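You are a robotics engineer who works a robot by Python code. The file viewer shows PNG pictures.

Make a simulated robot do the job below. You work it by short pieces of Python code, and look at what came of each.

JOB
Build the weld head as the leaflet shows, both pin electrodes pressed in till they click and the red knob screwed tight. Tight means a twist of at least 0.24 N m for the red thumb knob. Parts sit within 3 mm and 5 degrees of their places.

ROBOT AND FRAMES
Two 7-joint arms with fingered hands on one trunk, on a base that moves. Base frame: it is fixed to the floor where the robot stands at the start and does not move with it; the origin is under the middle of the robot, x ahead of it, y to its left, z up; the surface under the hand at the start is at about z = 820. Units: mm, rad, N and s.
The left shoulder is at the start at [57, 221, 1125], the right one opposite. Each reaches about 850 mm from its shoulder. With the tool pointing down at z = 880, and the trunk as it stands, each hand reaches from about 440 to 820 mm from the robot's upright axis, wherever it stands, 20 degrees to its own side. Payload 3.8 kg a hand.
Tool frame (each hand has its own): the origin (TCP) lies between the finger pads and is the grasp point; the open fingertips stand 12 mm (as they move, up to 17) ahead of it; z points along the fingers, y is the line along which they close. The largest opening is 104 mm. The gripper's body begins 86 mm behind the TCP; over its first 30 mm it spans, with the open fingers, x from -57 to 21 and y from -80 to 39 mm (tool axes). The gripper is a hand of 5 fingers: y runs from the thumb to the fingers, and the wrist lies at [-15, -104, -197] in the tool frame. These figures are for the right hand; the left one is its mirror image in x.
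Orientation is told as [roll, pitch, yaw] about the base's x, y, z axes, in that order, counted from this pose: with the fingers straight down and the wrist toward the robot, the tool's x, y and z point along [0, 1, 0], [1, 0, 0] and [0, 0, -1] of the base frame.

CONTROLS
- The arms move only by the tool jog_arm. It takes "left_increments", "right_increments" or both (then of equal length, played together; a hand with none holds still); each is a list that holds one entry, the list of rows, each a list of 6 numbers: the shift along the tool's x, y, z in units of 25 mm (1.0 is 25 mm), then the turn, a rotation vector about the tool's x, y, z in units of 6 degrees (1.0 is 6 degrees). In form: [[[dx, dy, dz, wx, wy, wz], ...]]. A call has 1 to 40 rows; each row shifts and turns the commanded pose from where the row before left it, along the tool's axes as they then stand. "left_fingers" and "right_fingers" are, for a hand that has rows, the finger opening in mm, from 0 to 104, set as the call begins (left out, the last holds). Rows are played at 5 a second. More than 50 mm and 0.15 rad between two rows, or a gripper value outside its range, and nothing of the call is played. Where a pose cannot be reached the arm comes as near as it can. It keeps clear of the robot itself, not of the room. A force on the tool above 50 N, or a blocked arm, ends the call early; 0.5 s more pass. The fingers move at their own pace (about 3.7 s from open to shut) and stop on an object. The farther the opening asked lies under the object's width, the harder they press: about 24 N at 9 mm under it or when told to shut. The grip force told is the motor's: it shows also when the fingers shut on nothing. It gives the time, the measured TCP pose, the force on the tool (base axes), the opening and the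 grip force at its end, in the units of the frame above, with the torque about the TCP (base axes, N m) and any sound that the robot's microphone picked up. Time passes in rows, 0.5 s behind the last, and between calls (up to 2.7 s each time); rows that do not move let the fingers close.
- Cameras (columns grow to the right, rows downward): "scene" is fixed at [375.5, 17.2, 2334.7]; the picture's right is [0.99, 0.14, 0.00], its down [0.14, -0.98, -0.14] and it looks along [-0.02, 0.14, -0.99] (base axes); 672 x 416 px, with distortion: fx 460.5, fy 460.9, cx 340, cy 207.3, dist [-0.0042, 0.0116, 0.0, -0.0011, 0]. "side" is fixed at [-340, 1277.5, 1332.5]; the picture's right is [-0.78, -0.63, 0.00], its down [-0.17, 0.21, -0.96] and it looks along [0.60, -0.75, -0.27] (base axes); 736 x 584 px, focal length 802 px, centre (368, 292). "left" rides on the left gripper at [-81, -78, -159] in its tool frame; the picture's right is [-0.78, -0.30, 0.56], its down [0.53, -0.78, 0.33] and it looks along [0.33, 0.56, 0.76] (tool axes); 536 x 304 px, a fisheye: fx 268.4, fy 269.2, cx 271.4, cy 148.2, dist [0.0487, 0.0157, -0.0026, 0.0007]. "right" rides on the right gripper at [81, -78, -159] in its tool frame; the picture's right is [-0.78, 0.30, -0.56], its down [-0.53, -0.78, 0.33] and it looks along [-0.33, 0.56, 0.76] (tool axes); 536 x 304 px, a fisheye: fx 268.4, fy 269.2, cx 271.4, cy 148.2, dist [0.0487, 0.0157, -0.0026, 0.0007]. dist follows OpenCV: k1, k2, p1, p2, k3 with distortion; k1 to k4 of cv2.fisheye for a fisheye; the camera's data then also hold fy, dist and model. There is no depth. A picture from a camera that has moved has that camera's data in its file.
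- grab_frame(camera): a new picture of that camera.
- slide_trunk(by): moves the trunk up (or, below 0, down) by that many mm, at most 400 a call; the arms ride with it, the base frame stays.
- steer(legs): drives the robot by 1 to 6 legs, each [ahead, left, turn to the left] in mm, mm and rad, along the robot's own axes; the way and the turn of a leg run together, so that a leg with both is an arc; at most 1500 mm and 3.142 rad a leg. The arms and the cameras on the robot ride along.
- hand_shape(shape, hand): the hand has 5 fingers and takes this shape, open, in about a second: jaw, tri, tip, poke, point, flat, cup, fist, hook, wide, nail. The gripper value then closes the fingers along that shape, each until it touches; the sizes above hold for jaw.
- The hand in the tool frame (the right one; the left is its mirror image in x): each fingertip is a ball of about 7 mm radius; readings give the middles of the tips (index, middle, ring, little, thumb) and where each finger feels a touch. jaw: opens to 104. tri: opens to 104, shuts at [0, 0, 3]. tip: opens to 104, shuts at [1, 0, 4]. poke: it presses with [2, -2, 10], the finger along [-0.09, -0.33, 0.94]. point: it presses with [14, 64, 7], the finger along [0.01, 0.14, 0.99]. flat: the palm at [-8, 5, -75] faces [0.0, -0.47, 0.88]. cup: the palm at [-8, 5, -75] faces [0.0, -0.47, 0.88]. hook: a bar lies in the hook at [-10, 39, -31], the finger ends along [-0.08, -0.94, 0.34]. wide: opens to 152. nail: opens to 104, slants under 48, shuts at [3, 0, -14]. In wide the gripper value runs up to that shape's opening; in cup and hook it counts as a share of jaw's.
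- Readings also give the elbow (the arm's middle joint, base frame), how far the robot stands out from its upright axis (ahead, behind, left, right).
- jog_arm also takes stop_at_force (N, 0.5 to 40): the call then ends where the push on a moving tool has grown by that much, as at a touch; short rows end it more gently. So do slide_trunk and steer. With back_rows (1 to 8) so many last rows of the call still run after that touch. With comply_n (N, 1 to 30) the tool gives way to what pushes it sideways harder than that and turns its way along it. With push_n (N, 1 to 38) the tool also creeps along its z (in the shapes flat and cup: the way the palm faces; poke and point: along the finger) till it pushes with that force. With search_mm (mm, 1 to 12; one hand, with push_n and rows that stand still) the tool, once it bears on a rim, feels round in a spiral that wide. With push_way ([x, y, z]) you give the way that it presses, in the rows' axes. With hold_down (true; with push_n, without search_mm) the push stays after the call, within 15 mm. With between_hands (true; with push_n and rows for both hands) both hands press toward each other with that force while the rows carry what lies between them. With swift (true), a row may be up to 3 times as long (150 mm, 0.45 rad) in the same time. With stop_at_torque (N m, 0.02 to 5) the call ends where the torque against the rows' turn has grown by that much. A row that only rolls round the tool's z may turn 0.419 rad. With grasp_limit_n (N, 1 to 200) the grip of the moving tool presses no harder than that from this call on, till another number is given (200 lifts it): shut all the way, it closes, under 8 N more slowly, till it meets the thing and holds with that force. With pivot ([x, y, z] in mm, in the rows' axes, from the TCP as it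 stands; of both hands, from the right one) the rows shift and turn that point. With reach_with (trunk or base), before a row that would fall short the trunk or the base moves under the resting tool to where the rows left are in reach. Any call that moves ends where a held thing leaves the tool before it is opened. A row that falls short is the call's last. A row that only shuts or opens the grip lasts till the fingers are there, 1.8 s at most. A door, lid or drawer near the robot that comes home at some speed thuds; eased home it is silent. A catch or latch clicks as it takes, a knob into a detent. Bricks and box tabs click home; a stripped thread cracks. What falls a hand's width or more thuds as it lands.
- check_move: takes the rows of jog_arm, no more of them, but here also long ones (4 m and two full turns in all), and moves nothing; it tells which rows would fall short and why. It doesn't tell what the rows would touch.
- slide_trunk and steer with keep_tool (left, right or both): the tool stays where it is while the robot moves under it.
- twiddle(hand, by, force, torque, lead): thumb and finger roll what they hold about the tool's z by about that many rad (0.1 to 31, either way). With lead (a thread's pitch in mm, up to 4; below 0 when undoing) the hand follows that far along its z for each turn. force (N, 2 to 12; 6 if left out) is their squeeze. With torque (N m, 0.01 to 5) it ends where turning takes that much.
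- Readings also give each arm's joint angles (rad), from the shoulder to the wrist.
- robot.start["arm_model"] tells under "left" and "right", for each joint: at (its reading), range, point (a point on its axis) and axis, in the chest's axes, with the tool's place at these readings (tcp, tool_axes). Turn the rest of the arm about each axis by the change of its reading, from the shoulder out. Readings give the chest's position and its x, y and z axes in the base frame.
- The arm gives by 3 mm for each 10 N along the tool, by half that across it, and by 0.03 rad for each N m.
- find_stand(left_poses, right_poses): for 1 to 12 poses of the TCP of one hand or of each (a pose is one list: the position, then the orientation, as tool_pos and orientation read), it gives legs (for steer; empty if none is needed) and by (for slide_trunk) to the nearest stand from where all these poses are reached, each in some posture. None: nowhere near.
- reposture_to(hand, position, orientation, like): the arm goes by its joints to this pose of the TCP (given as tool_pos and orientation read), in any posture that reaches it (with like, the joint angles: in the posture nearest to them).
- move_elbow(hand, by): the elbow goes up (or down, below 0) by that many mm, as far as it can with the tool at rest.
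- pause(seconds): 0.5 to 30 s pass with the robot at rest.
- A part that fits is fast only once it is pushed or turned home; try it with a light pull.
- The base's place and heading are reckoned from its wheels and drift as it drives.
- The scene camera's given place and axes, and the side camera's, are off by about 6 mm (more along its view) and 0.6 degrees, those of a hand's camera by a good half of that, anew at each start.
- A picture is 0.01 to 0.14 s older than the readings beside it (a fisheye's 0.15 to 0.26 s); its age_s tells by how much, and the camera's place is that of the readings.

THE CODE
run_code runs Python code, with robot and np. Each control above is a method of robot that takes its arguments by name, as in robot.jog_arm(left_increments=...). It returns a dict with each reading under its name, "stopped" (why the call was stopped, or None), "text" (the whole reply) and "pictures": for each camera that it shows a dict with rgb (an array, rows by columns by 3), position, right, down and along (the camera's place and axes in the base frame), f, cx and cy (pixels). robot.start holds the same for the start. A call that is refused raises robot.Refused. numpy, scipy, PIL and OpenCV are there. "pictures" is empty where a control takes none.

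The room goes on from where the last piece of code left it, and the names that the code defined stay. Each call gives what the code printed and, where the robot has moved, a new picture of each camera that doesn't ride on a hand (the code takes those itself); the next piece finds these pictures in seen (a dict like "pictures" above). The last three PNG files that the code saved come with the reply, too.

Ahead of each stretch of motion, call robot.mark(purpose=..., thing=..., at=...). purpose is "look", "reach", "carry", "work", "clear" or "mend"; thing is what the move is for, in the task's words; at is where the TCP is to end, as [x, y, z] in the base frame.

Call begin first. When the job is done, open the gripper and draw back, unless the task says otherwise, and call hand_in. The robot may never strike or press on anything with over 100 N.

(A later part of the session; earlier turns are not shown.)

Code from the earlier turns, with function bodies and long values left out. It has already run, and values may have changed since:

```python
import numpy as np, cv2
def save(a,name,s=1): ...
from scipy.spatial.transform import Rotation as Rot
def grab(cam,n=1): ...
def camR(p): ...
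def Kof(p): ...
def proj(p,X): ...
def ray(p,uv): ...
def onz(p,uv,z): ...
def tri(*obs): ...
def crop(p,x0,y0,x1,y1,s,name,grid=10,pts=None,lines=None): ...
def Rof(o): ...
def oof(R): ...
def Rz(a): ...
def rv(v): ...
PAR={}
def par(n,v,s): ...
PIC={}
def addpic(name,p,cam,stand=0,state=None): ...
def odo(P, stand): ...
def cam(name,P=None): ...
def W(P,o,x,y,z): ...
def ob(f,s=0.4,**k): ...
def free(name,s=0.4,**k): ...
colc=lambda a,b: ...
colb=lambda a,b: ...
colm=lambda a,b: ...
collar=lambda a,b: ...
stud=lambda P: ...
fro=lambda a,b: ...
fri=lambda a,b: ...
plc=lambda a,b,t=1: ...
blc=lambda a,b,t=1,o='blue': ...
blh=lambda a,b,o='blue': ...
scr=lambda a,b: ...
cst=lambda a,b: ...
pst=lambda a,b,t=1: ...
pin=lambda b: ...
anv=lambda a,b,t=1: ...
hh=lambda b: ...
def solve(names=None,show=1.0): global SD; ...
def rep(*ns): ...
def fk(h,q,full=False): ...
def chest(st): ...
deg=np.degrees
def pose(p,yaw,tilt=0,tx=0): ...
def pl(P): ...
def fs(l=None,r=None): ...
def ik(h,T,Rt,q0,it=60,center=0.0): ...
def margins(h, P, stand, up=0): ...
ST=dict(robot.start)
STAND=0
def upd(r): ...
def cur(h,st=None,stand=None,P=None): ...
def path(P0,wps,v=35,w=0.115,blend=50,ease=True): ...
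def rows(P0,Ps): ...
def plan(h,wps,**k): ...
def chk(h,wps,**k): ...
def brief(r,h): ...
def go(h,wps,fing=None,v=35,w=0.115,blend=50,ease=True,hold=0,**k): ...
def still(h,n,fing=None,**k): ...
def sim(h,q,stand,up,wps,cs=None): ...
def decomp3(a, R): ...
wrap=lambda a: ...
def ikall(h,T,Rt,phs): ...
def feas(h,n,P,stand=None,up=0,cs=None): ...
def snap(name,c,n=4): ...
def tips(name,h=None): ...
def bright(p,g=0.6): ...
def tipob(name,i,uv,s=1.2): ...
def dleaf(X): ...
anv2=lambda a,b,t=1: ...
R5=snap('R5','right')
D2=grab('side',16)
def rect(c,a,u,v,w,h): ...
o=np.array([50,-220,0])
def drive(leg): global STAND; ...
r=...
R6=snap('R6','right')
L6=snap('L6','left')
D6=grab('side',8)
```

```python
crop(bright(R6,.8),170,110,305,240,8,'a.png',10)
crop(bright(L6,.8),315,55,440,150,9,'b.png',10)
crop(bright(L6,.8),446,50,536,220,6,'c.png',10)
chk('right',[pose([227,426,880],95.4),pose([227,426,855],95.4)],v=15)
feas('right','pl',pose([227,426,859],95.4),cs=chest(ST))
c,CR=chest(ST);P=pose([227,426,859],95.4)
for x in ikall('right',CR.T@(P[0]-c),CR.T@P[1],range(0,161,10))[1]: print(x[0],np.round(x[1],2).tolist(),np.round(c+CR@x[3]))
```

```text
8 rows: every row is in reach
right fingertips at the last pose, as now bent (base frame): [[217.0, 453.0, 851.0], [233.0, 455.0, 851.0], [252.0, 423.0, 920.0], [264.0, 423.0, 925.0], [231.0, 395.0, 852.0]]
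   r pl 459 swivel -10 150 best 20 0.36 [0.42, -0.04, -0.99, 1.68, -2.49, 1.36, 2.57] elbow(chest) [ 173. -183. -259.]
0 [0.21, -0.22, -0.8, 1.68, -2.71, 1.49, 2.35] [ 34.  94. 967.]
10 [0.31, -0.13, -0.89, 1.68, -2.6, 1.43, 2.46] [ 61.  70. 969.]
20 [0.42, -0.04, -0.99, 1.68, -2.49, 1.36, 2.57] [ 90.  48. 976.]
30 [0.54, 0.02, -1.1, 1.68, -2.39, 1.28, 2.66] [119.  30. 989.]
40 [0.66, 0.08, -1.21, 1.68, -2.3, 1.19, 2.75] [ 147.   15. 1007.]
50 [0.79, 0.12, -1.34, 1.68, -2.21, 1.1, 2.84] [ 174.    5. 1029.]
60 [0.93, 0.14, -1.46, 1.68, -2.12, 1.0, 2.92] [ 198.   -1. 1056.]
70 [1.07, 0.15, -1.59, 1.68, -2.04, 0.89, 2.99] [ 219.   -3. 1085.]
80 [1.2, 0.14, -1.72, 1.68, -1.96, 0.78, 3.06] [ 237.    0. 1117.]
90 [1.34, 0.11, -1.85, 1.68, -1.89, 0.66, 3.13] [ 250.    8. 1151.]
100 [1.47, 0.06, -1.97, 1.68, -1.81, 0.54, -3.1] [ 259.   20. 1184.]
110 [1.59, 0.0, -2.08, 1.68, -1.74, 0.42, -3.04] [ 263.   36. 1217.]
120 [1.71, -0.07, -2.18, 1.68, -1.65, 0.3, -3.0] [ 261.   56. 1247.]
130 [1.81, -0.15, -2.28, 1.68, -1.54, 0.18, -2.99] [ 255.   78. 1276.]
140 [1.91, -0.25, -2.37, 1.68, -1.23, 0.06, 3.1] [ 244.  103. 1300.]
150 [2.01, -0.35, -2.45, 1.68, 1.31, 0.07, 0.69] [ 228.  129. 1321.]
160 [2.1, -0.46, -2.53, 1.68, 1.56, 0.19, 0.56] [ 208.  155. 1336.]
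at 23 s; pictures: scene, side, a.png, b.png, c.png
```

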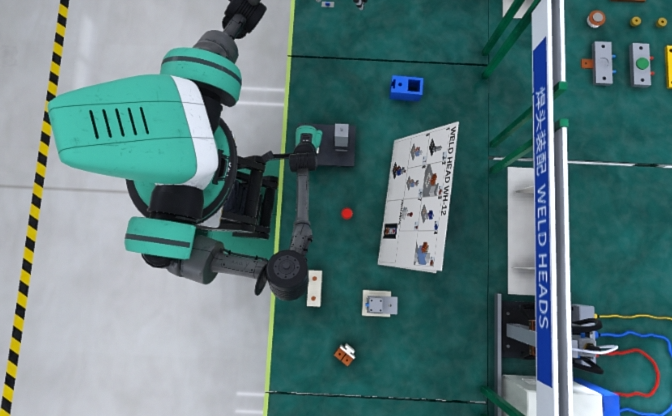

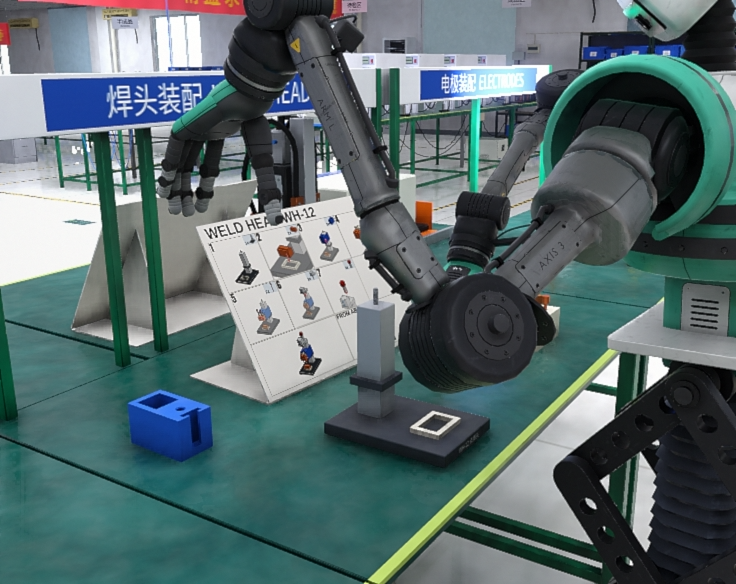

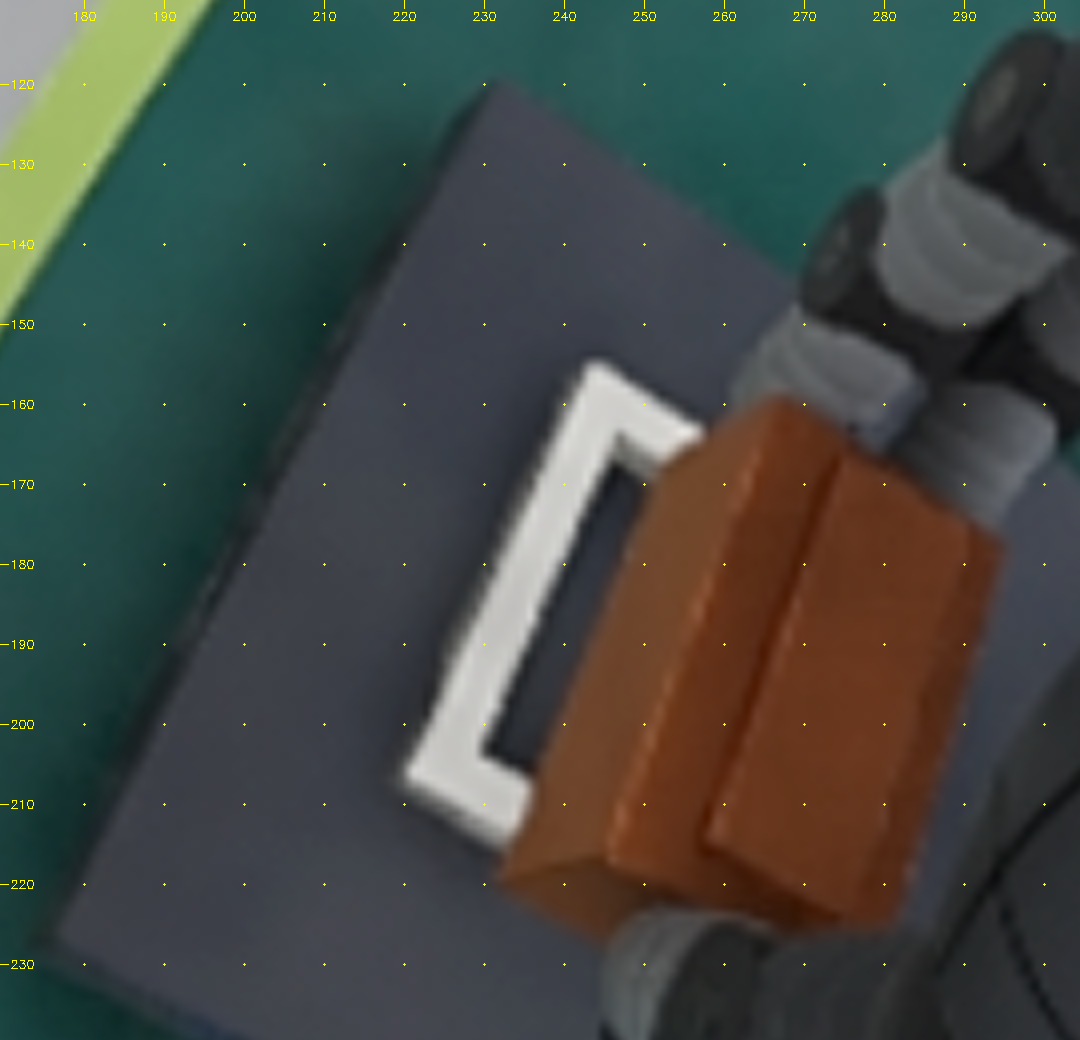

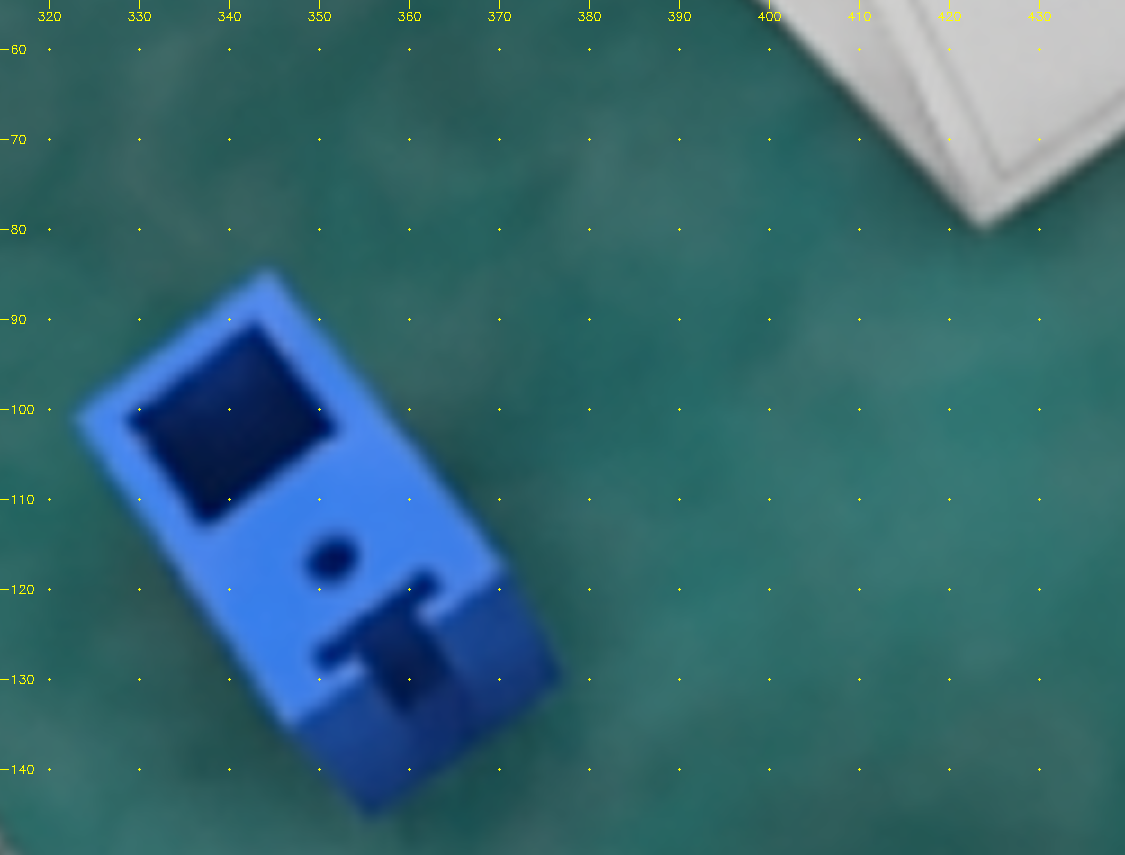

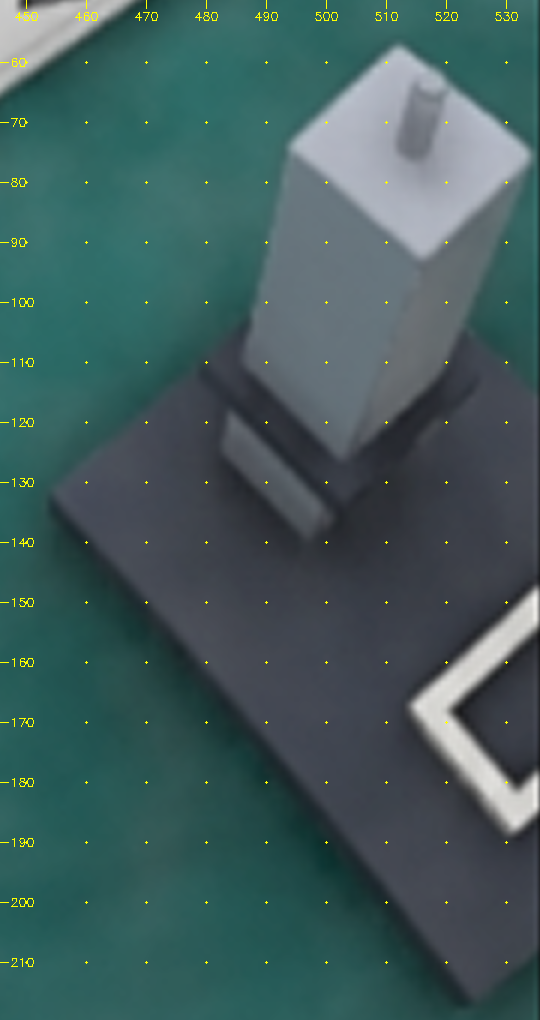

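```python
for n in ('R0','R1','R2','R3','R5','R6','L0','L6'):
    e=PIC[n];h=e['cam'];p=np.array(e['state'][h+'_tool_pos']);R=Rof(e['state'][h+'_orientation'])
    print(n,np.round(R.T@(e['p']['position']-p),2).tolist(),np.round(R.T@e['p']['along'],4).tolist(),np.round(R.T@e['p']['right'],4).tolist())
```

```text
R0 [82.56, -78.3, -160.12] [-0.335, 0.5555, 0.761] [-0.7774, 0.2935, -0.5564]
R1 [81.86, -78.92, -159.78] [-0.3317, 0.5544, 0.7634] [-0.7782, 0.2967, -0.5536]
R2 [81.21, -78.81, -159.48] [-0.3334, 0.5574, 0.7604] [-0.7762, 0.2956, -0.5569]
R3 [81.34, -79.89, -158.64] [-0.3341, 0.5567, 0.7605] [-0.7761, 0.2955, -0.5573]
R5 [81.34, -77.72, -159.15] [-0.3351, 0.5543, 0.7618] [-0.7756, 0.2969, -0.5571]
R6 [81.42, -76.48, -159.14] [-0.3367, 0.5563, 0.7597] [-0.7745, 0.2953, -0.5595]
L0 [-80.1, -78.62, -159.14] [0.3332, 0.5565, 0.7611] [-0.775, -0.298, 0.5572]
L6 [-81.86, -76.48, -157.59] [0.3334, 0.5575, 0.7602] [-0.7746, -0.2976, 0.5581]
at 23 s; pictures: none, as the robot has not moved
```

```python
MX=np.diag([-1,1,1.]);ps=[];Rs=[]
for n,e in PIC.items():
    h=e['cam']
    if h not in('left','right'):continue
    p=np.array(e['state'][h+'_tool_pos']);R=Rof(e['state'][h+'_orientation'])
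    t=R.T@(e['p']['position']-p);M=R.T@camR(e['p']).T
    if h=='left':t=MX@t;M=MX@M@MX
    ps.append(t);Rs.append(M)
mt=np.mean(ps,0);mR=Rot.from_matrix(Rs).mean().as_matrix();print(mt.tolist(),np.std(ps,0),np.round(mR.T,4).tolist())
MOUNT={'right':(mt,mR),'left':(MX@mt,MX@mR@MX)}
def toolof(p,h,stand,P=None):
    t,M=MOUNT[h];R=Rot.from_matrix(camR(p).T).as_matrix()@M.T;pos=p['position']-R@t
    Ro,to=odo(P or PAR,stand);return Ro@pos+to,Ro@R
def tool(name,P=None):
    e=PIC[name];return toolof(e['p'],e['cam'],e['stand'],P)
cur_read=cur
def cur(h,st=None,stand=None,P=None):
    if st is not None:
        for n,e in PIC.items():
            if e['state'] is st and e['cam']==h: return tool(n,P)
        return cur_read(h,st,stand,P)
    return toolof(robot.grab_frame(camera=h)['pictures'][h],h,STAND)
for n in ('R0','R1','R2','R3','R4','R5','R6','L0','L6'):
    p,R=tool(n);print(n,p,np.round(deg(oof(R)),2).tolist())
for n in list(PAR):
    if n.startswith('n_'): par(n,np.zeros(6),[.15]*3+[.0005]*3)
def H(P,g,pic,x):
    p,R=tool(pic,P);q=P[g];return p+R@(q[:3]+rv(q[3:])@GR[g]@np.array(x,float))
GR={}
def inhand(g,pic,objp,objR,s=[3,3,3,.05,.05,.05]):
    p,R=tool(pic);GR[g]=R.T@objR;par(g,np.r_[R.T@(objp-p),0,0,0],s)
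def target(g,objp,objR):
    q=PAR[g];Rg=rv(q[3:])@GR[g];R=objR@Rg.T;return objp-R@q[:3],R
def held(g,h):
    p,R=cur(h);q=PAR[g];return p+R@q[:3],R@rv(q[3:])@GR[g]
inhand('g_anv','R4',W(PAR,'anv2',0,0,0),Rz(PAR['anv2'][2]),[2,2,1,.02,.02,.03])
ah=lambda pic,a,b,t=1:(lambda P:H(P,'g_anv',pic,[a*P['anvd'][0],b*P['anvd'][1],t*P['anvd'][2]]))
ob(ah('R6',1,1),R6=(266.8,158.5));ob(ah('R6',1,-1),R6=(295.3,177.2));ob(ah('R6',-1,1),R6=(245.2,216.8));ob(ah('R6',-1,1,0),R6=(231.3,219.8));ob(ah('R6',1,1,0),.7,R6=(252.5,167.3))
ob(fro(-1,1),R6=(243.6,154.3),L6=(531.3,188.7));ob(fro(-1,-1),R6=(219.7,206.6));ob(fri(-1,1),R6=(246.8,163.5),L6=(532,181.8));ob(fri(-1,-1),R6=(229,203.8));ob(fro(1,1),L6=(513.5,167.2));ob(fri(1,1),L6=(520,167.8))
ob(plc(-1,1),.6,R6=(232,119),L6=(525,216.5));ob(plc(-1,-1),.6,R6=(176,226.6));ob(plc(1,1),.6,L6=(454,131.7))
ob(colc(1,1),L6=(493.6,74.2));ob(colc(1,-1),L6=(512,56.8));ob(colc(-1,-1),L6=(534.6,75.3));ob(colc(-1,1),L6=(516,92.6));ob(stud,L6=(517.2,63.6));ob(colm(-1,1),L6=(503,126.5));ob(colm(1,1),L6=(486,110.3))
ob(blc(1,1),L6=(322.5,100.9));ob(blc(1,-1),L6=(344.3,84.2));ob(blc(-1,-1),L6=(370.7,117.7));ob(blc(-1,1),L6=(346.6,135.6));ob(blc(-1,-1,0),.6,L6=(377.5,130));ob(blc(-1,1,0),.6,L6=(355.7,145.8))
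ob(blh(1,1),L6=(328.2,101.2));ob(blh(1,-1),L6=(342.8,90.1));ob(blh(-1,-1),L6=(352.3,102.3));ob(blh(-1,1),L6=(337.2,113.5));ob(lambda P:W(P,'blue',P['blued'][5],0,P['blued'][3]),L6=(351.3,116.7))
free('lf_bl',L6=(423.8,80.5))
tipob('L0',0,(257.3,134.8),1.5)
solve(show=1.3); rep('c_right','c_left','zt','odo1','g_anv','base','frame','plate','blue','blued','col','collar')
Pa=target('g_anv',W(PAR,'base',PAR['frame'][0],0,PAR['plate'][3]),Rz(PAR['base'][2]+np.pi/2));print(Pa[0],deg(oof(Pa[1])))
```

```text
[81.33949199814694, -78.17172334961202, -159.14193091253335] [0.7 1.1 0.7] [[-0.7759, 0.2962, -0.557], [-0.5352, -0.7766, 0.3325], [-0.3341, 0.556, 0.7611]]
R0 [ 362.2   44.1 1148.5] [0.06, 0.02, -0.06]
R1 [ 694.6 -115.1  906.6] [0.38, 0.16, -37.97]
R2 [ 693.8 -116.3  839.7] [-0.13, -0.27, -38.03]
R3 [671.8 -65.6 841. ] [0.24, 0.11, -43.39]
R4 [671.9 -64.5 838.8] [-0.2, -0.24, -43.35]
R5 [ 659.  -126.2  980.3] [0.18, 0.06, -30.4]
R6 [214.5 389.4 929.3] [0.35, 0.36, 95.87]
L0 [ 333.3  494.8 1076.4] [-0.04, 0.07, -0.01]
L6 [ 278.4  725.6 1185.4] [-0.23, 0.18, 0.03]
chi2 225.3 n 460
  res D0 [324. 433.] [0.2 1.4]
  res D0 [444.8 468. ] [-0.3  1.7]
  res R1 [246.5 252.5] [0.8 1.5]
  res L0 [257.3 134.8] [1.9 0.8]
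c_right [-1.38   0.95  -8.089  0.002 -0.    -0.   ] +- [0.555 0.597 0.916 0.002 0.002 0.002]
c_left [ 3.086 -1.216 -0.514 -0.    -0.004  0.001] +- [0.836 0.75  0.949 0.002 0.001 0.001]
zt [819.177] +- [0.871]
odo1 [-0.26   0.045  0.002] +- [0.901 0.77  0.002]
g_anv [-1.342  0.194 20.623  0.006  0.005 -0.013] +- [0.557 0.604 0.846 0.011 0.012 0.007]
base [324.68  434.628   0.096] +- [0.745 0.719 0.002]
frame [-98.694  23.113  33.205  15.422  25.309  27.235] +- [0.293 0.168 0.183 0.204 0.198 0.492]
plate [  44.389 -150.56    69.443   20.173] +- [0.474 0.433 0.305 0.488]
blue [536.325 662.019   0.054] +- [1.146 0.983 0.003]
blued [ 29.745 -74.378  29.596  59.573  19.797 -46.042] +- [0.456 0.416 0.205 0.445 0.176 0.534]
col [ 19.669 184.277 208.295] +- [0.095 0.517 0.637]
collar [27.684 78.174] +- [0.427 0.537]
[225.  424.7 860. ] [-0.5 -0.6 95.1]
at 23 s; pictures: none, as the robot has not moved
```

```python
up=lambda P,dz:(P[0]+np.array([0,0,dz]),P[1])
robot.mark(purpose='carry',thing='copper anvil block',at=Pa[0].tolist())
r=go('right',[up(Pa,26),up(Pa,12)],v=18,blend=12)
R7=snap('R7','right'); D7=grab('side',8);addpic('D7',D7,'side',STAND,dict(ST))
A4=[(a,b) for a in(-1,1) for b in(-1,1)]
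X=[f(a,b)(PAR) for f in(fro,fri,plc) for a,b in A4]+[ah('R7',a,b,t)(PAR) for a,b in A4 for t in(0,1)]
crop(bright(R7,.8),200,135,310,245,9,'a.png',10,proj(cam('R7'),X))
crop(bright(D7,.8),395,370,480,445,11,'b.png',10,proj(cam('D7'),X))
```

```text
t 24.4 stop: None | world [223.5 421.1 872.1] [-0.25, -0.48, 95.11]
    right_wrist_force: [-0.1, -0.4, -3.3]
    right_wrist_torque: [0.01, 0.02, 0.0]
    right_grip_width: 41.3
    right_gripper_force: 18.6
    right_shape: tri
    right_fingertips: [[8.3, 27.6, 3.5], [-8.0, 29.5, 3.6], [-25.0, -5.4, -64.9], [-37.0, -6.2, -69.9], [-1.0, -31.1, 3.4]]
    right_touch: [[7.5, 24.1, 3.4], [-8.5, 24.2, 4.0], -, -, [-1.6, -26.0, 2.3]]
    right_joint angles: [1.604, 0.033, -2.053, 1.724, -1.777, 0.447, -3.0]
    right_elbow: [264.7, 25.7, 1222.7]
    right joints allow a turn about the tool's z of: [0.0, 0.0]
    robot x, y, heading: [-51.3, 225.9, 0.005]
    chest position: [-68.3, 229.0, 1243.9]
at 24 s; pictures: scene, side, a.png, b.png
```

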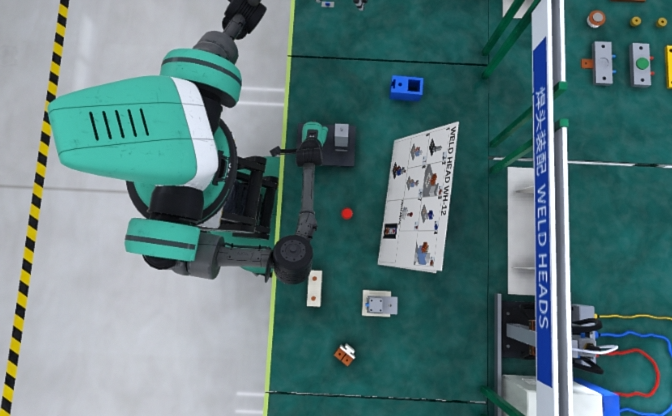

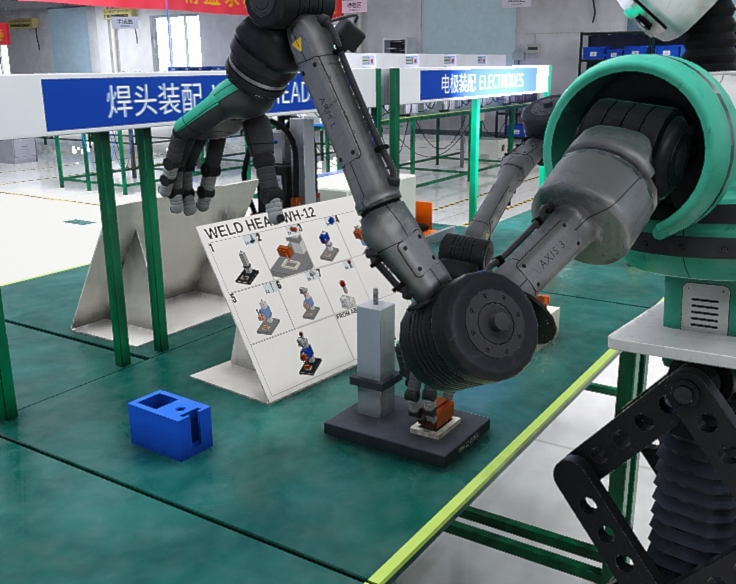

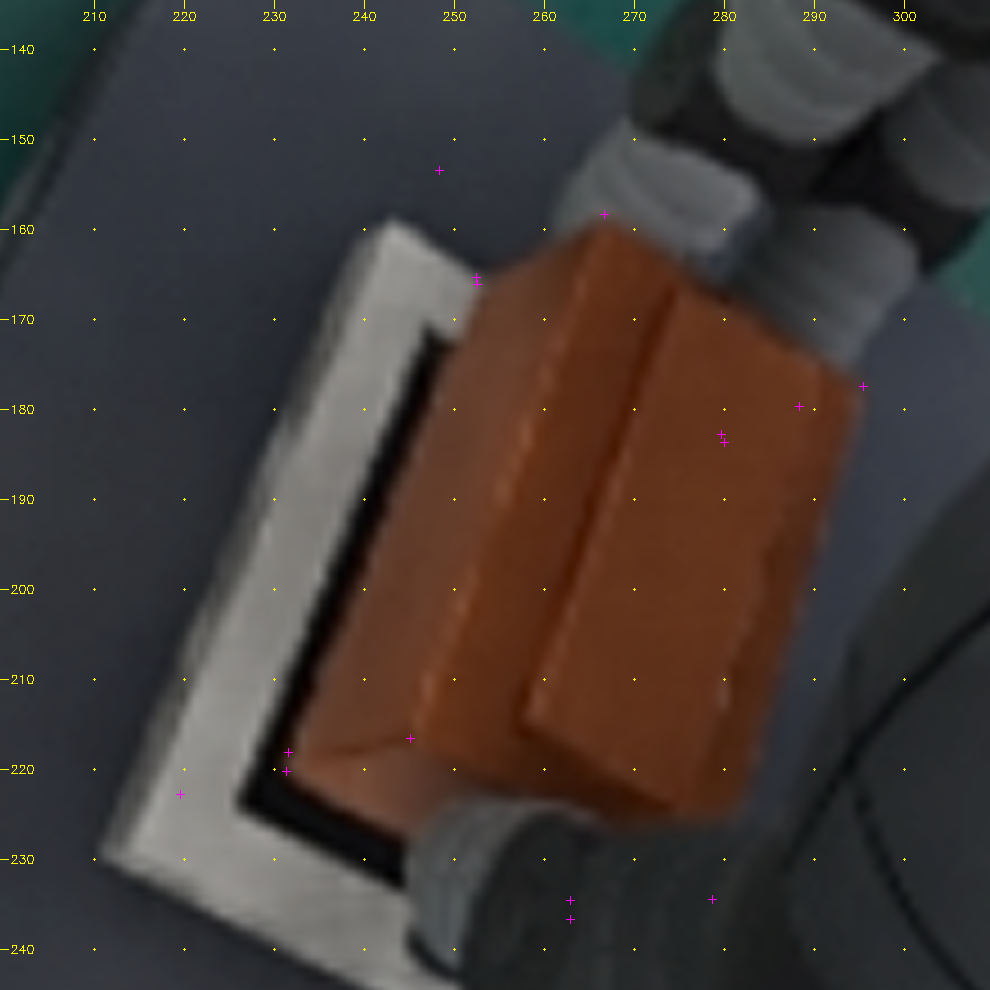

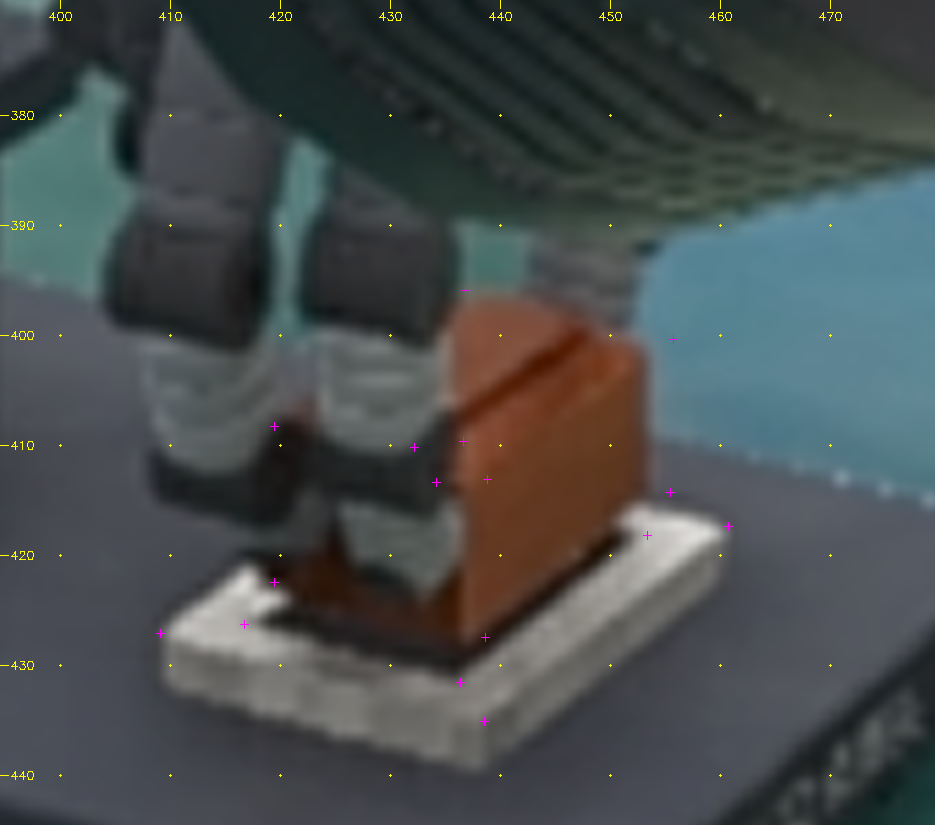

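```python
R8=snap('R8','right',8); L8=snap('L8','left',8); D8=grab('side',8);addpic('D8',D8,'side',STAND,dict(ST))
print(tool('R7')[0],tool('R8')[0],tool('L6')[0],tool('L8')[0])
X=[f(a,b)(PAR) for f in(fro,fri,plc) for a,b in A4]+[ah('R8',a,b,t)(PAR) for a,b in A4 for t in(0,1)]
crop(bright(R8,.7),140,100,310,290,6,'a.png',10,proj(cam('R8'),X))
X=[f(a,b)(PAR) for f in(fro,fri,plc,blc,blh,colc) for a,b in A4]+[PAR['lf_bl']]
crop(bright(L8,.8),315,55,440,150,9,'b.png',10,proj(cam('L8'),X))
crop(bright(L8,.8),446,50,536,220,6,'c.png',10,proj(cam('L8'),X))
```

```text
[223.5 421.1 872.1] [223.5 421.1 872.1] [ 277.   726.1 1185.4] [ 276.4  725.2 1185.8]
at 24 s; pictures: a.png, b.png, c.png
```

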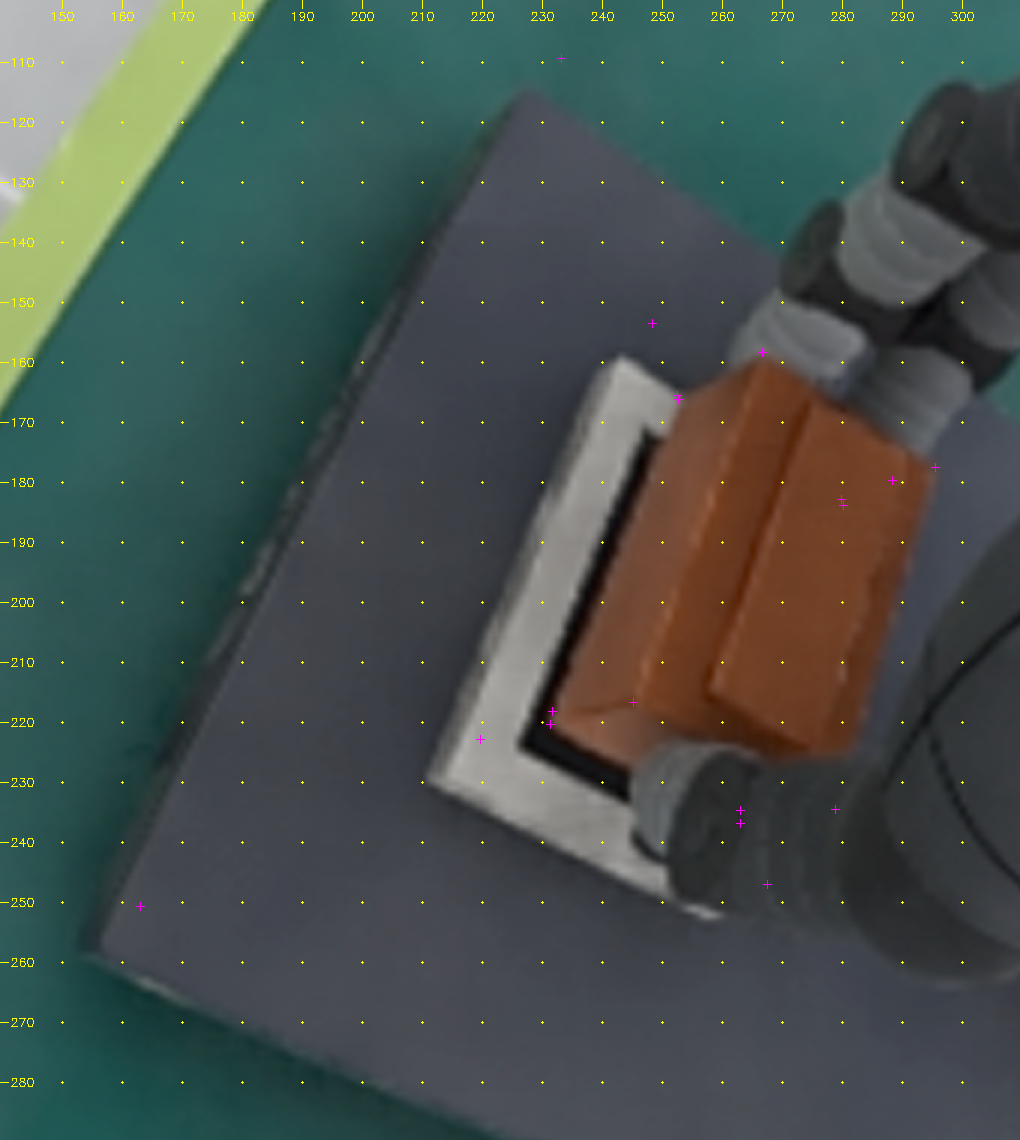

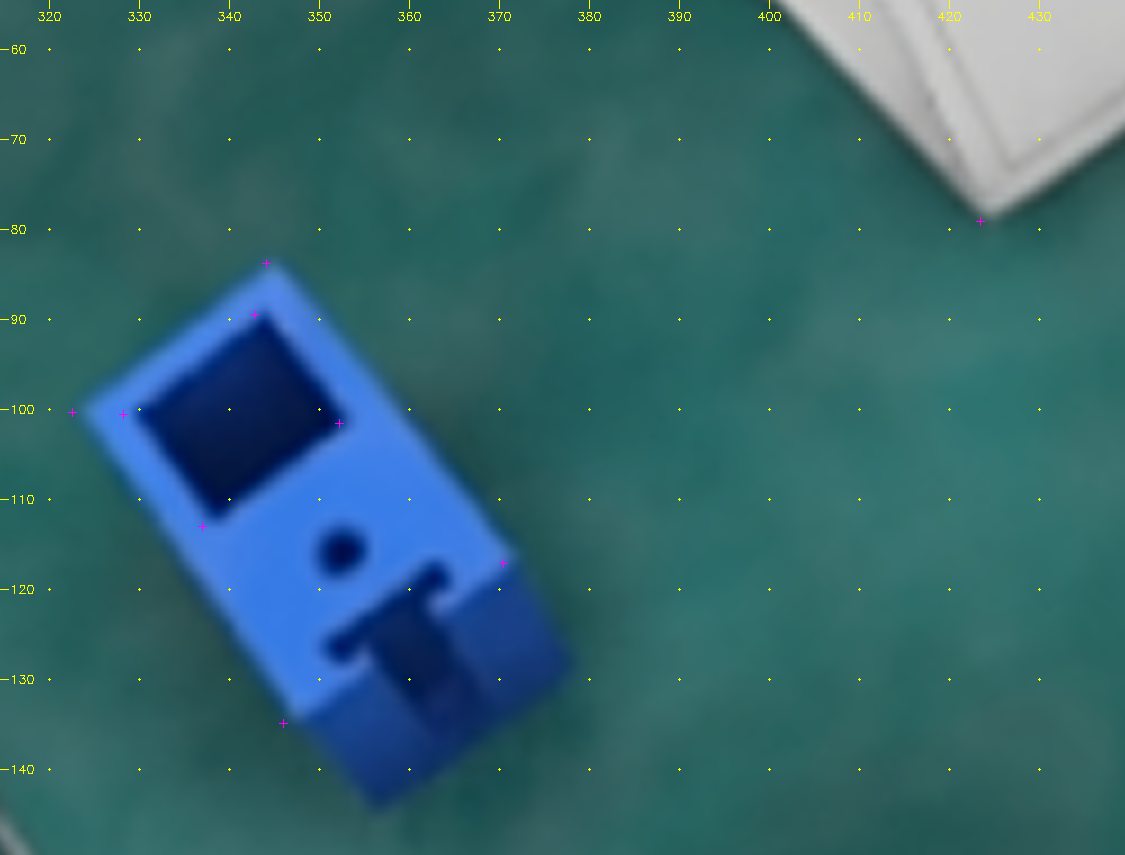

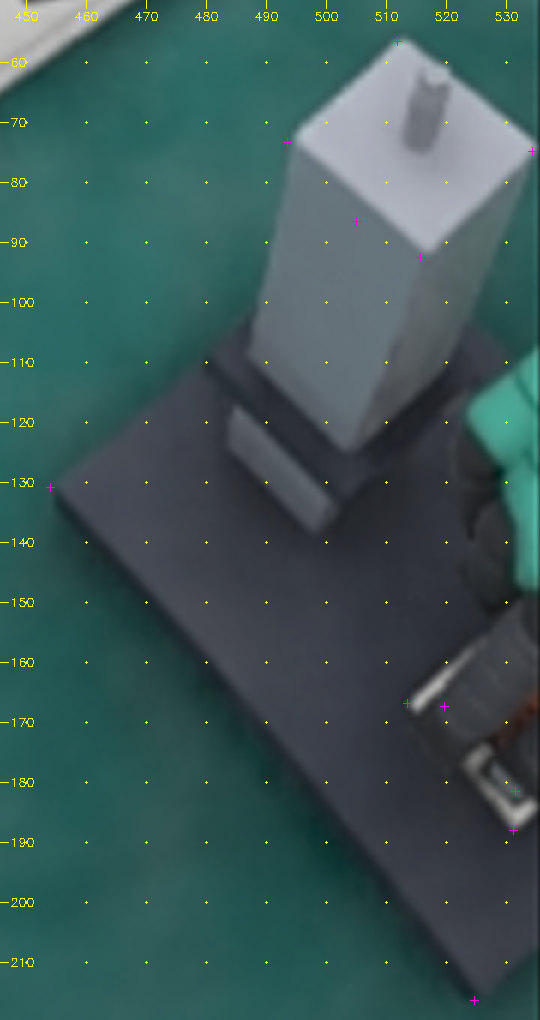

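```python
def tool(name,P=None):
    P=P or PAR;e=PIC[name];p=e['p'];d=P['n_'+name]
    R=Rot.from_matrix(camR(p).T).as_matrix() if 'Rc' not in e else e['Rc']; e['Rc']=R
    pos=p['position']+R@d[:3];R=R@rv(d[3:]);t,M=MOUNT[e['cam']];R=R@M.T;pos=pos-R@t
    Ro,to=odo(P,e['stand']);return Ro@pos+to,Ro@R
NS=[.7]*3+[.002]*3
def addpic(name,p,cam,stand=0,state=None):
    PIC[name]=dict(p=p,cam=cam,stand=stand,state=state)
    if cam in('left','right'): par('n_'+name,np.zeros(6),NS)
for n in list(PAR):
    if n.startswith('n_'): par(n,np.zeros(6),NS if n not in('n_R6','n_L6') else [2.5]*3+[.004]*3)
ob(ah('R8',1,1),R8=(266.8,158.5));ob(ah('R8',1,-1),R8=(295.3,177.2));ob(ah('R8',-1,1),R8=(245.2,216.8),D8=(453.5,401.2));ob(ah('R8',-1,1,0),R8=(231.3,219.8),D8=(453.3,415));ob(ah('R8',1,1,0),.6,R8=(252.5,167.3),D8=(436.6,428.3))
ob(fro(-1,1),R8=(243.2,158.7));ob(fro(-1,-1),R8=(213,229));ob(fri(-1,1),R8=(247,170.8));ob(fri(-1,-1),R8=(225.4,224.2));ob(fro(1,-1),.8,R8=(261,253))
ob(plc(-1,1),.6,R8=(228,114.3),L8=(525.8,215));ob(plc(-1,-1),.6,R8=(156.3,257));ob(plc(1,1),.6,L8=(455,130.5))
ob(colc(1,1),L8=(494.6,72.5));ob(colc(1,-1),L8=(512.6,55.7));ob(colc(-1,1),L8=(516.9,91.6));ob(stud,L8=(518,62.4))
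ob(blc(1,1),L8=(323.5,100.1));ob(blc(1,-1),L8=(345.1,83.4));ob(blc(-1,-1),L8=(371.8,116.6));ob(blc(-1,1),L8=(347.5,134.8));ob(blc(-1,-1,0),.6,L8=(378.7,129));ob(blc(-1,1,0),.6,L8=(356.6,145))
ob(blh(1,1),L8=(329.3,100.3));ob(blh(1,-1),L8=(343.8,89.2));ob(blh(-1,-1),L8=(353.4,101.3));ob(blh(-1,1),L8=(338.3,112.6));ob(lambda P:W(P,'blue',P['blued'][5],0,P['blued'][3]),L8=(352.4,115.8))
free('lf_bl',L8=(424.7,79.3))
import time;t0=time.time()
solve(show=1.3); print(time.time()-t0); rep('c_right','c_left','zt','odo1','g_anv','base','frame','plate','blue','anvd',*[n for n in PAR if n.startswith('n_')])
Pa=target('g_anv',W(PAR,'base',PAR['frame'][0],0,PAR['plate'][3]),Rz(PAR['base'][2]+np.pi/2));print(Pa[0],deg(oof(Pa[1])),'now',tool('R8')[0],deg(oof(tool('R8')[1])))
```

```text
chi2 249.8 n 526
  res D0 [444.8 468. ] [-0.1  1.4]
  res R1 [275.2 144. ] [-0.9 -1. ]
  res R1 [246.5 252.5] [0.2 1.6]
1.6168971061706543
c_right [-1.129  1.117 -7.455  0.002 -0.001 -0.002] +- [0.635 0.678 1.069 0.003 0.002 0.002]
c_left [ 4.151 -1.261 -1.278 -0.    -0.003  0.   ] +- [0.96  0.862 1.13  0.002 0.002 0.002]
zt [819.216] +- [0.937]
odo1 [-0.404  4.039  0.002] +- [1.524 1.388 0.002]
g_anv [-1.499  0.241 20.707  0.004  0.003 -0.015] +- [0.508 0.57  0.766 0.008 0.009 0.005]
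base [324.115 433.688   0.097] +- [1.001 0.972 0.002]
frame [-98.98   23.148  33.098  15.554  25.182  26.577] +- [0.326 0.153 0.167 0.179 0.17  0.485]
plate [  44.271 -150.61    69.121   19.622] +- [0.457 0.452 0.285 0.478]
blue [535.115 661.239   0.055] +- [1.34  1.29  0.003]
anvd [25.011 15.037 21.749] +- [0.15  0.117 0.343]
n_L0 [ 0.063 -0.15   0.392 -0.002 -0.001  0.   ] +- [0.627 0.639 0.605 0.002 0.002 0.002]
n_R0 [-0.149  0.076  0.026 -0.    -0.001  0.   ] +- [0.612 0.625 0.64  0.002 0.002 0.002]
n_R1 [-0.134  0.318  0.321 -0.001 -0.    -0.   ] +- [0.631 0.652 0.663 0.002 0.002 0.002]
n_R2 [-0.48   0.079  0.394  0.    -0.     0.   ] +- [0.556 0.561 0.591 0.002 0.002 0.002]
n_R3 [ 0.495 -0.099 -0.404  0.     0.001 -0.   ] +- [0.542 0.557 0.618 0.002 0.002 0.002]
n_R4 [ 0.  0. -0.  0.  0.  0.] +- [0.7   0.7   0.7   0.002 0.002 0.002]
n_R5 [ 0.  0. -0.  0. -0.  0.] +- [0.7   0.7   0.7   0.002 0.002 0.002]
n_R6 [-2.902  3.284 -0.132 -0.001 -0.002  0.   ] +- [1.188 1.213 1.379 0.004 0.004 0.003]
n_L6 [ 1.939 -0.991 -0.585  0.001  0.001 -0.001] +- [1.262 1.266 0.839 0.002 0.002 0.002]
n_R7 [-0. -0. -0. -0. -0. -0.] +- [0.7   0.7   0.7   0.002 0.002 0.002]
n_R8 [ 0.817 -0.652 -0.143  0.002  0.002 -0.001] +- [0.609 0.628 0.598 0.002 0.002 0.002]
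n_L8 [ 0.007 -0.099 -0.413  0.002  0.     0.   ] +- [0.642 0.635 0.602 0.002 0.002 0.002]
[224.  423.6 859.5] [-0.4 -0.4 95.1] now [223.6 426.2 873.1] [-0.3 -0.6 95.2]
at 24 s; pictures: none, as the robot has not moved
```

```python
def plan(h,wps,frm=None,**k):
    P0=frm if frm is not None else cur(h); return rows(P0,path(P0,wps,**k))
def go(h,wps,fing=None,v=35,w=0.115,blend=50,ease=True,hold=0,frm=None,**k):
    r=plan(h,wps,frm=frm,v=v,w=w,blend=blend,ease=ease)+[[0.]*6]*hold
    a={h+'_increments':[r]}
    if fing is not None:a[h+'_fingers']=fing
    res=upd(robot.jog_arm(**a,**k)); brief(res,h); return res
r=go('right',[up(Pa,10.5),up(Pa,-3)],frm=tool('R8'),v=2.5,blend=0,ease=False,stop_at_force=5)
```

```text
t 26.0 stop: stopped in row 6 (right hand): the force on the tool changed by as much as was asked; the commanded pose now lies on the row's line, as far along as the tool got | world [223.8 423.4 866.6] [-0.22, -0.58, 95.12]
    right_wrist_force: [-0.2, 0.0, -1.6]
    right_wrist_torque: [0.02, 0.01, 0.0]
    right_grip_width: 41.3
    right_gripper_force: 19.0
    right_shape: tri
    right_fingertips: [[8.3, 27.6, 3.5], [-9.0, 27.4, 4.0], [-25.0, -5.4, -64.9], [-37.0, -6.2, -69.9], [-1.0, -31.1, 3.4]]
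    right_touch: [[7.8, 24.4, 4.4], [-9.0, 24.5, 4.6], -, -, [-1.0, -25.6, 4.1]]
    right_joint angles: [1.593, 0.037, -2.061, 1.721, -1.789, 0.438, -3.0]
    right_elbow: [263.3, 25.8, 1218.0]
    right joints allow a turn about the tool's z of: [0.0, 0.0]
    robot x, y, heading: [-51.3, 225.9, 0.005]
    chest position: [-68.5, 229.2, 1243.9]
    stopped in row 6 (right hand): the force on the tool changed by as much as was asked; the commanded pose now lies on the row's line, as far along as the tool got
at 26 s; pictures: scene, side
```

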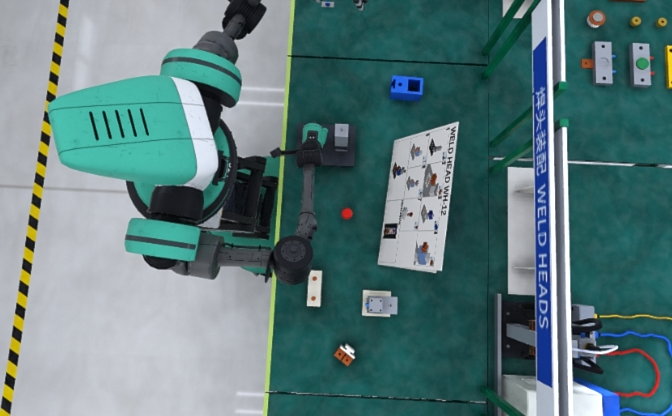

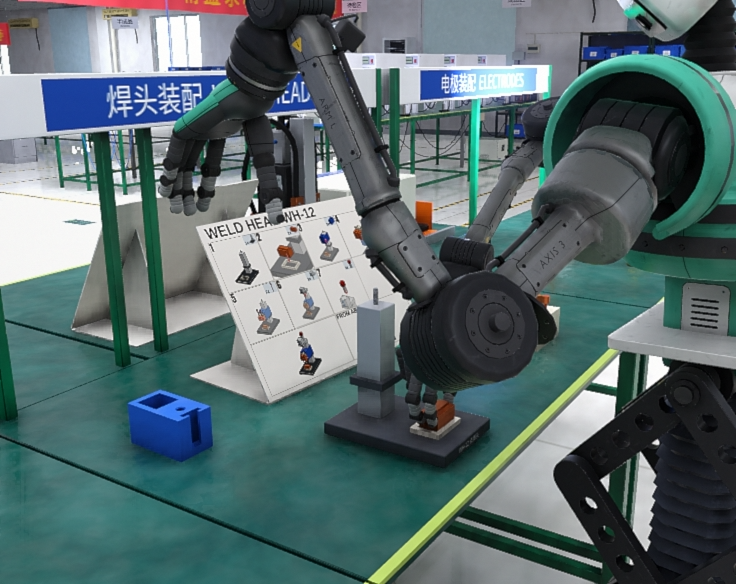

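```python
R9=snap('R9','right',8); D9=grab('side',8);addpic('D9',D9,'side',STAND,dict(ST))
X=[f(a,b)(PAR) for f in(fro,fri) for a,b in A4]+[ah('R9',a,b,t)(PAR) for a,b in A4 for t in(0,1)]
crop(bright(R9,.6),205,145,305,260,10,'a.png',10,proj(cam('R9'),X))
crop(bright(D9,.7),400,390,470,445,14,'b.png',10,proj(cam('D9'),X))
```

```text
at 26 s; pictures: a.png, b.png
```

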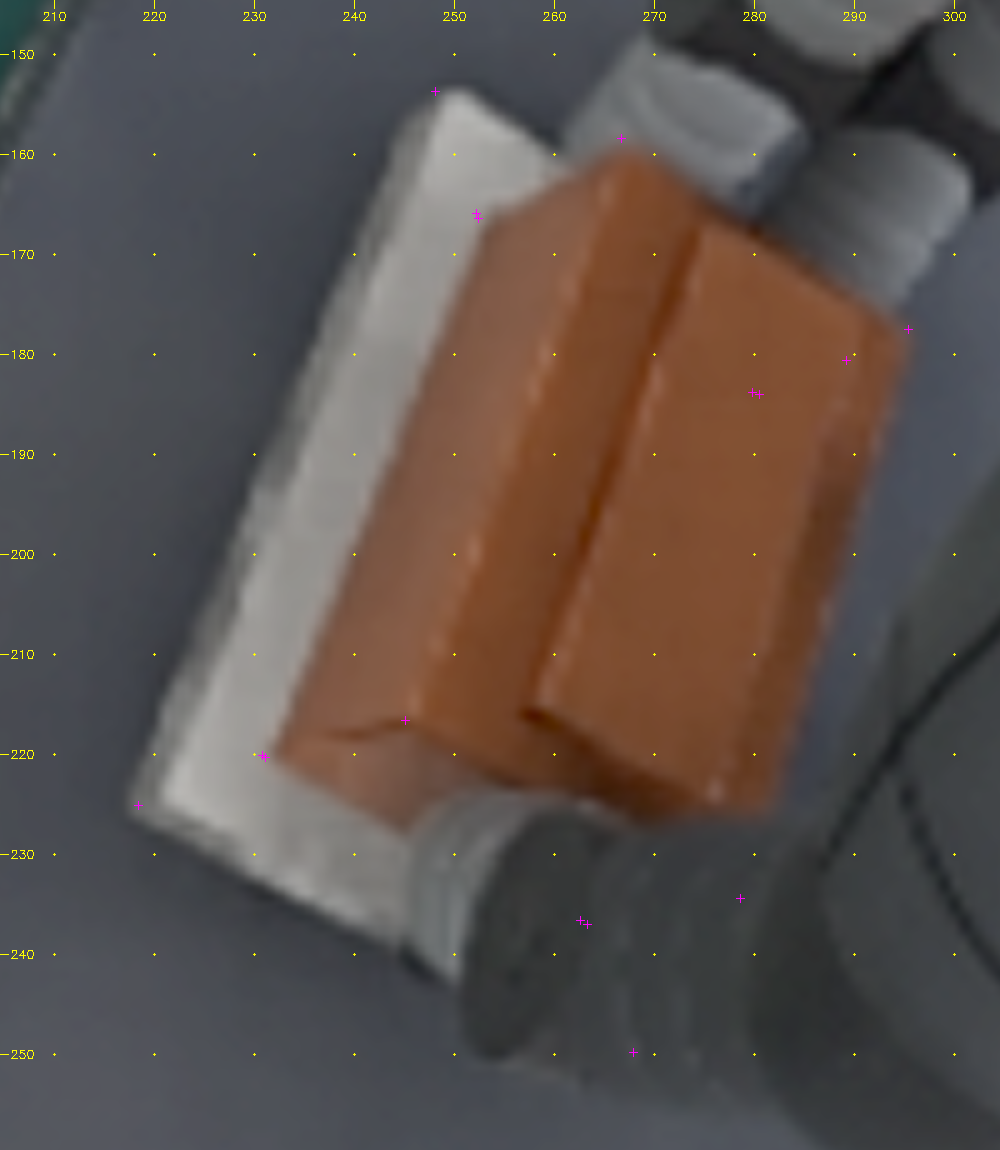

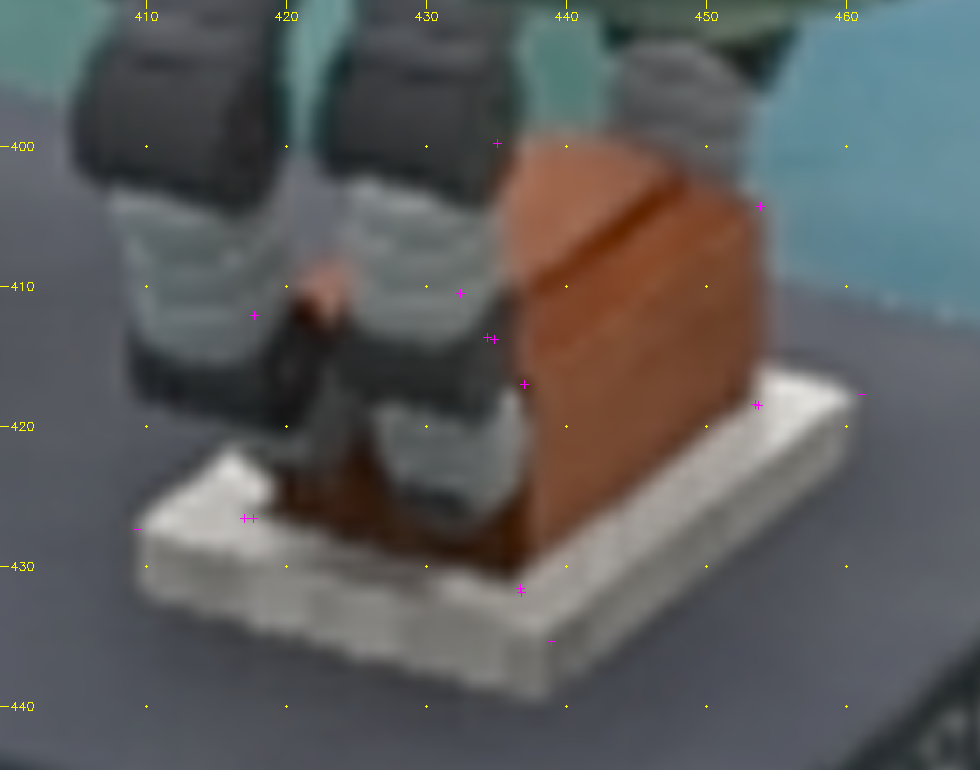

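```python
def jog(h,rws,fing=None,**k):
    a={h+'_increments':[[[x[0]/25,x[1]/25,x[2]/25]+[v/6 for v in (list(x[3:])+[0,0,0])[:3]] for x in rws]]}
    if fing is not None:a[h+'_fingers']=fing
    res=upd(robot.jog_arm(**a,**k)); brief(res,h); return res
robot.mark(purpose='work',thing='copper anvil block',at=Pa[0].tolist())
r=jog('right',[[0,.7,0],[0,.5,0],[0,.4,0],[0,.3,0],[0,0,0],[0,0,0],[0,0,0]],push_n=5)
```

```text
t 27.6 stop: None | world [224.3 425.1 865.9] [-0.18, -0.6, 95.14]
    right_wrist_force: [0.4, -0.6, 0.9]
    right_mean force: [1.44, -0.63, 1.43]
    right_wrist_torque: [0.0, 0.01, 0.01]
    right_grip_width: 41.3
    right_gripper_force: 19.4
    right_shape: tri
    right_fingertips: [[9.7, 27.0, 3.6], [-9.0, 27.4, 4.0], [-25.0, -5.4, -64.9], [-37.0, -6.2, -69.9], [-1.0, -31.1, 3.4]]
    right_touch: [[9.1, 24.1, 3.6], [-9.6, 24.6, 4.3], -, -, [-0.2, -25.8, 3.0]]
    right_joint angles: [1.59, 0.031, -2.061, 1.712, -1.784, 0.438, -3.005]
    right_elbow: [263.0, 24.3, 1217.5]
    right joints allow a turn about the tool's z of: [0.0, 0.0]
    robot x, y, heading: [-51.3, 225.9, 0.005]
    chest position: [-68.4, 229.0, 1243.9]
at 28 s; pictures: scene, side
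```

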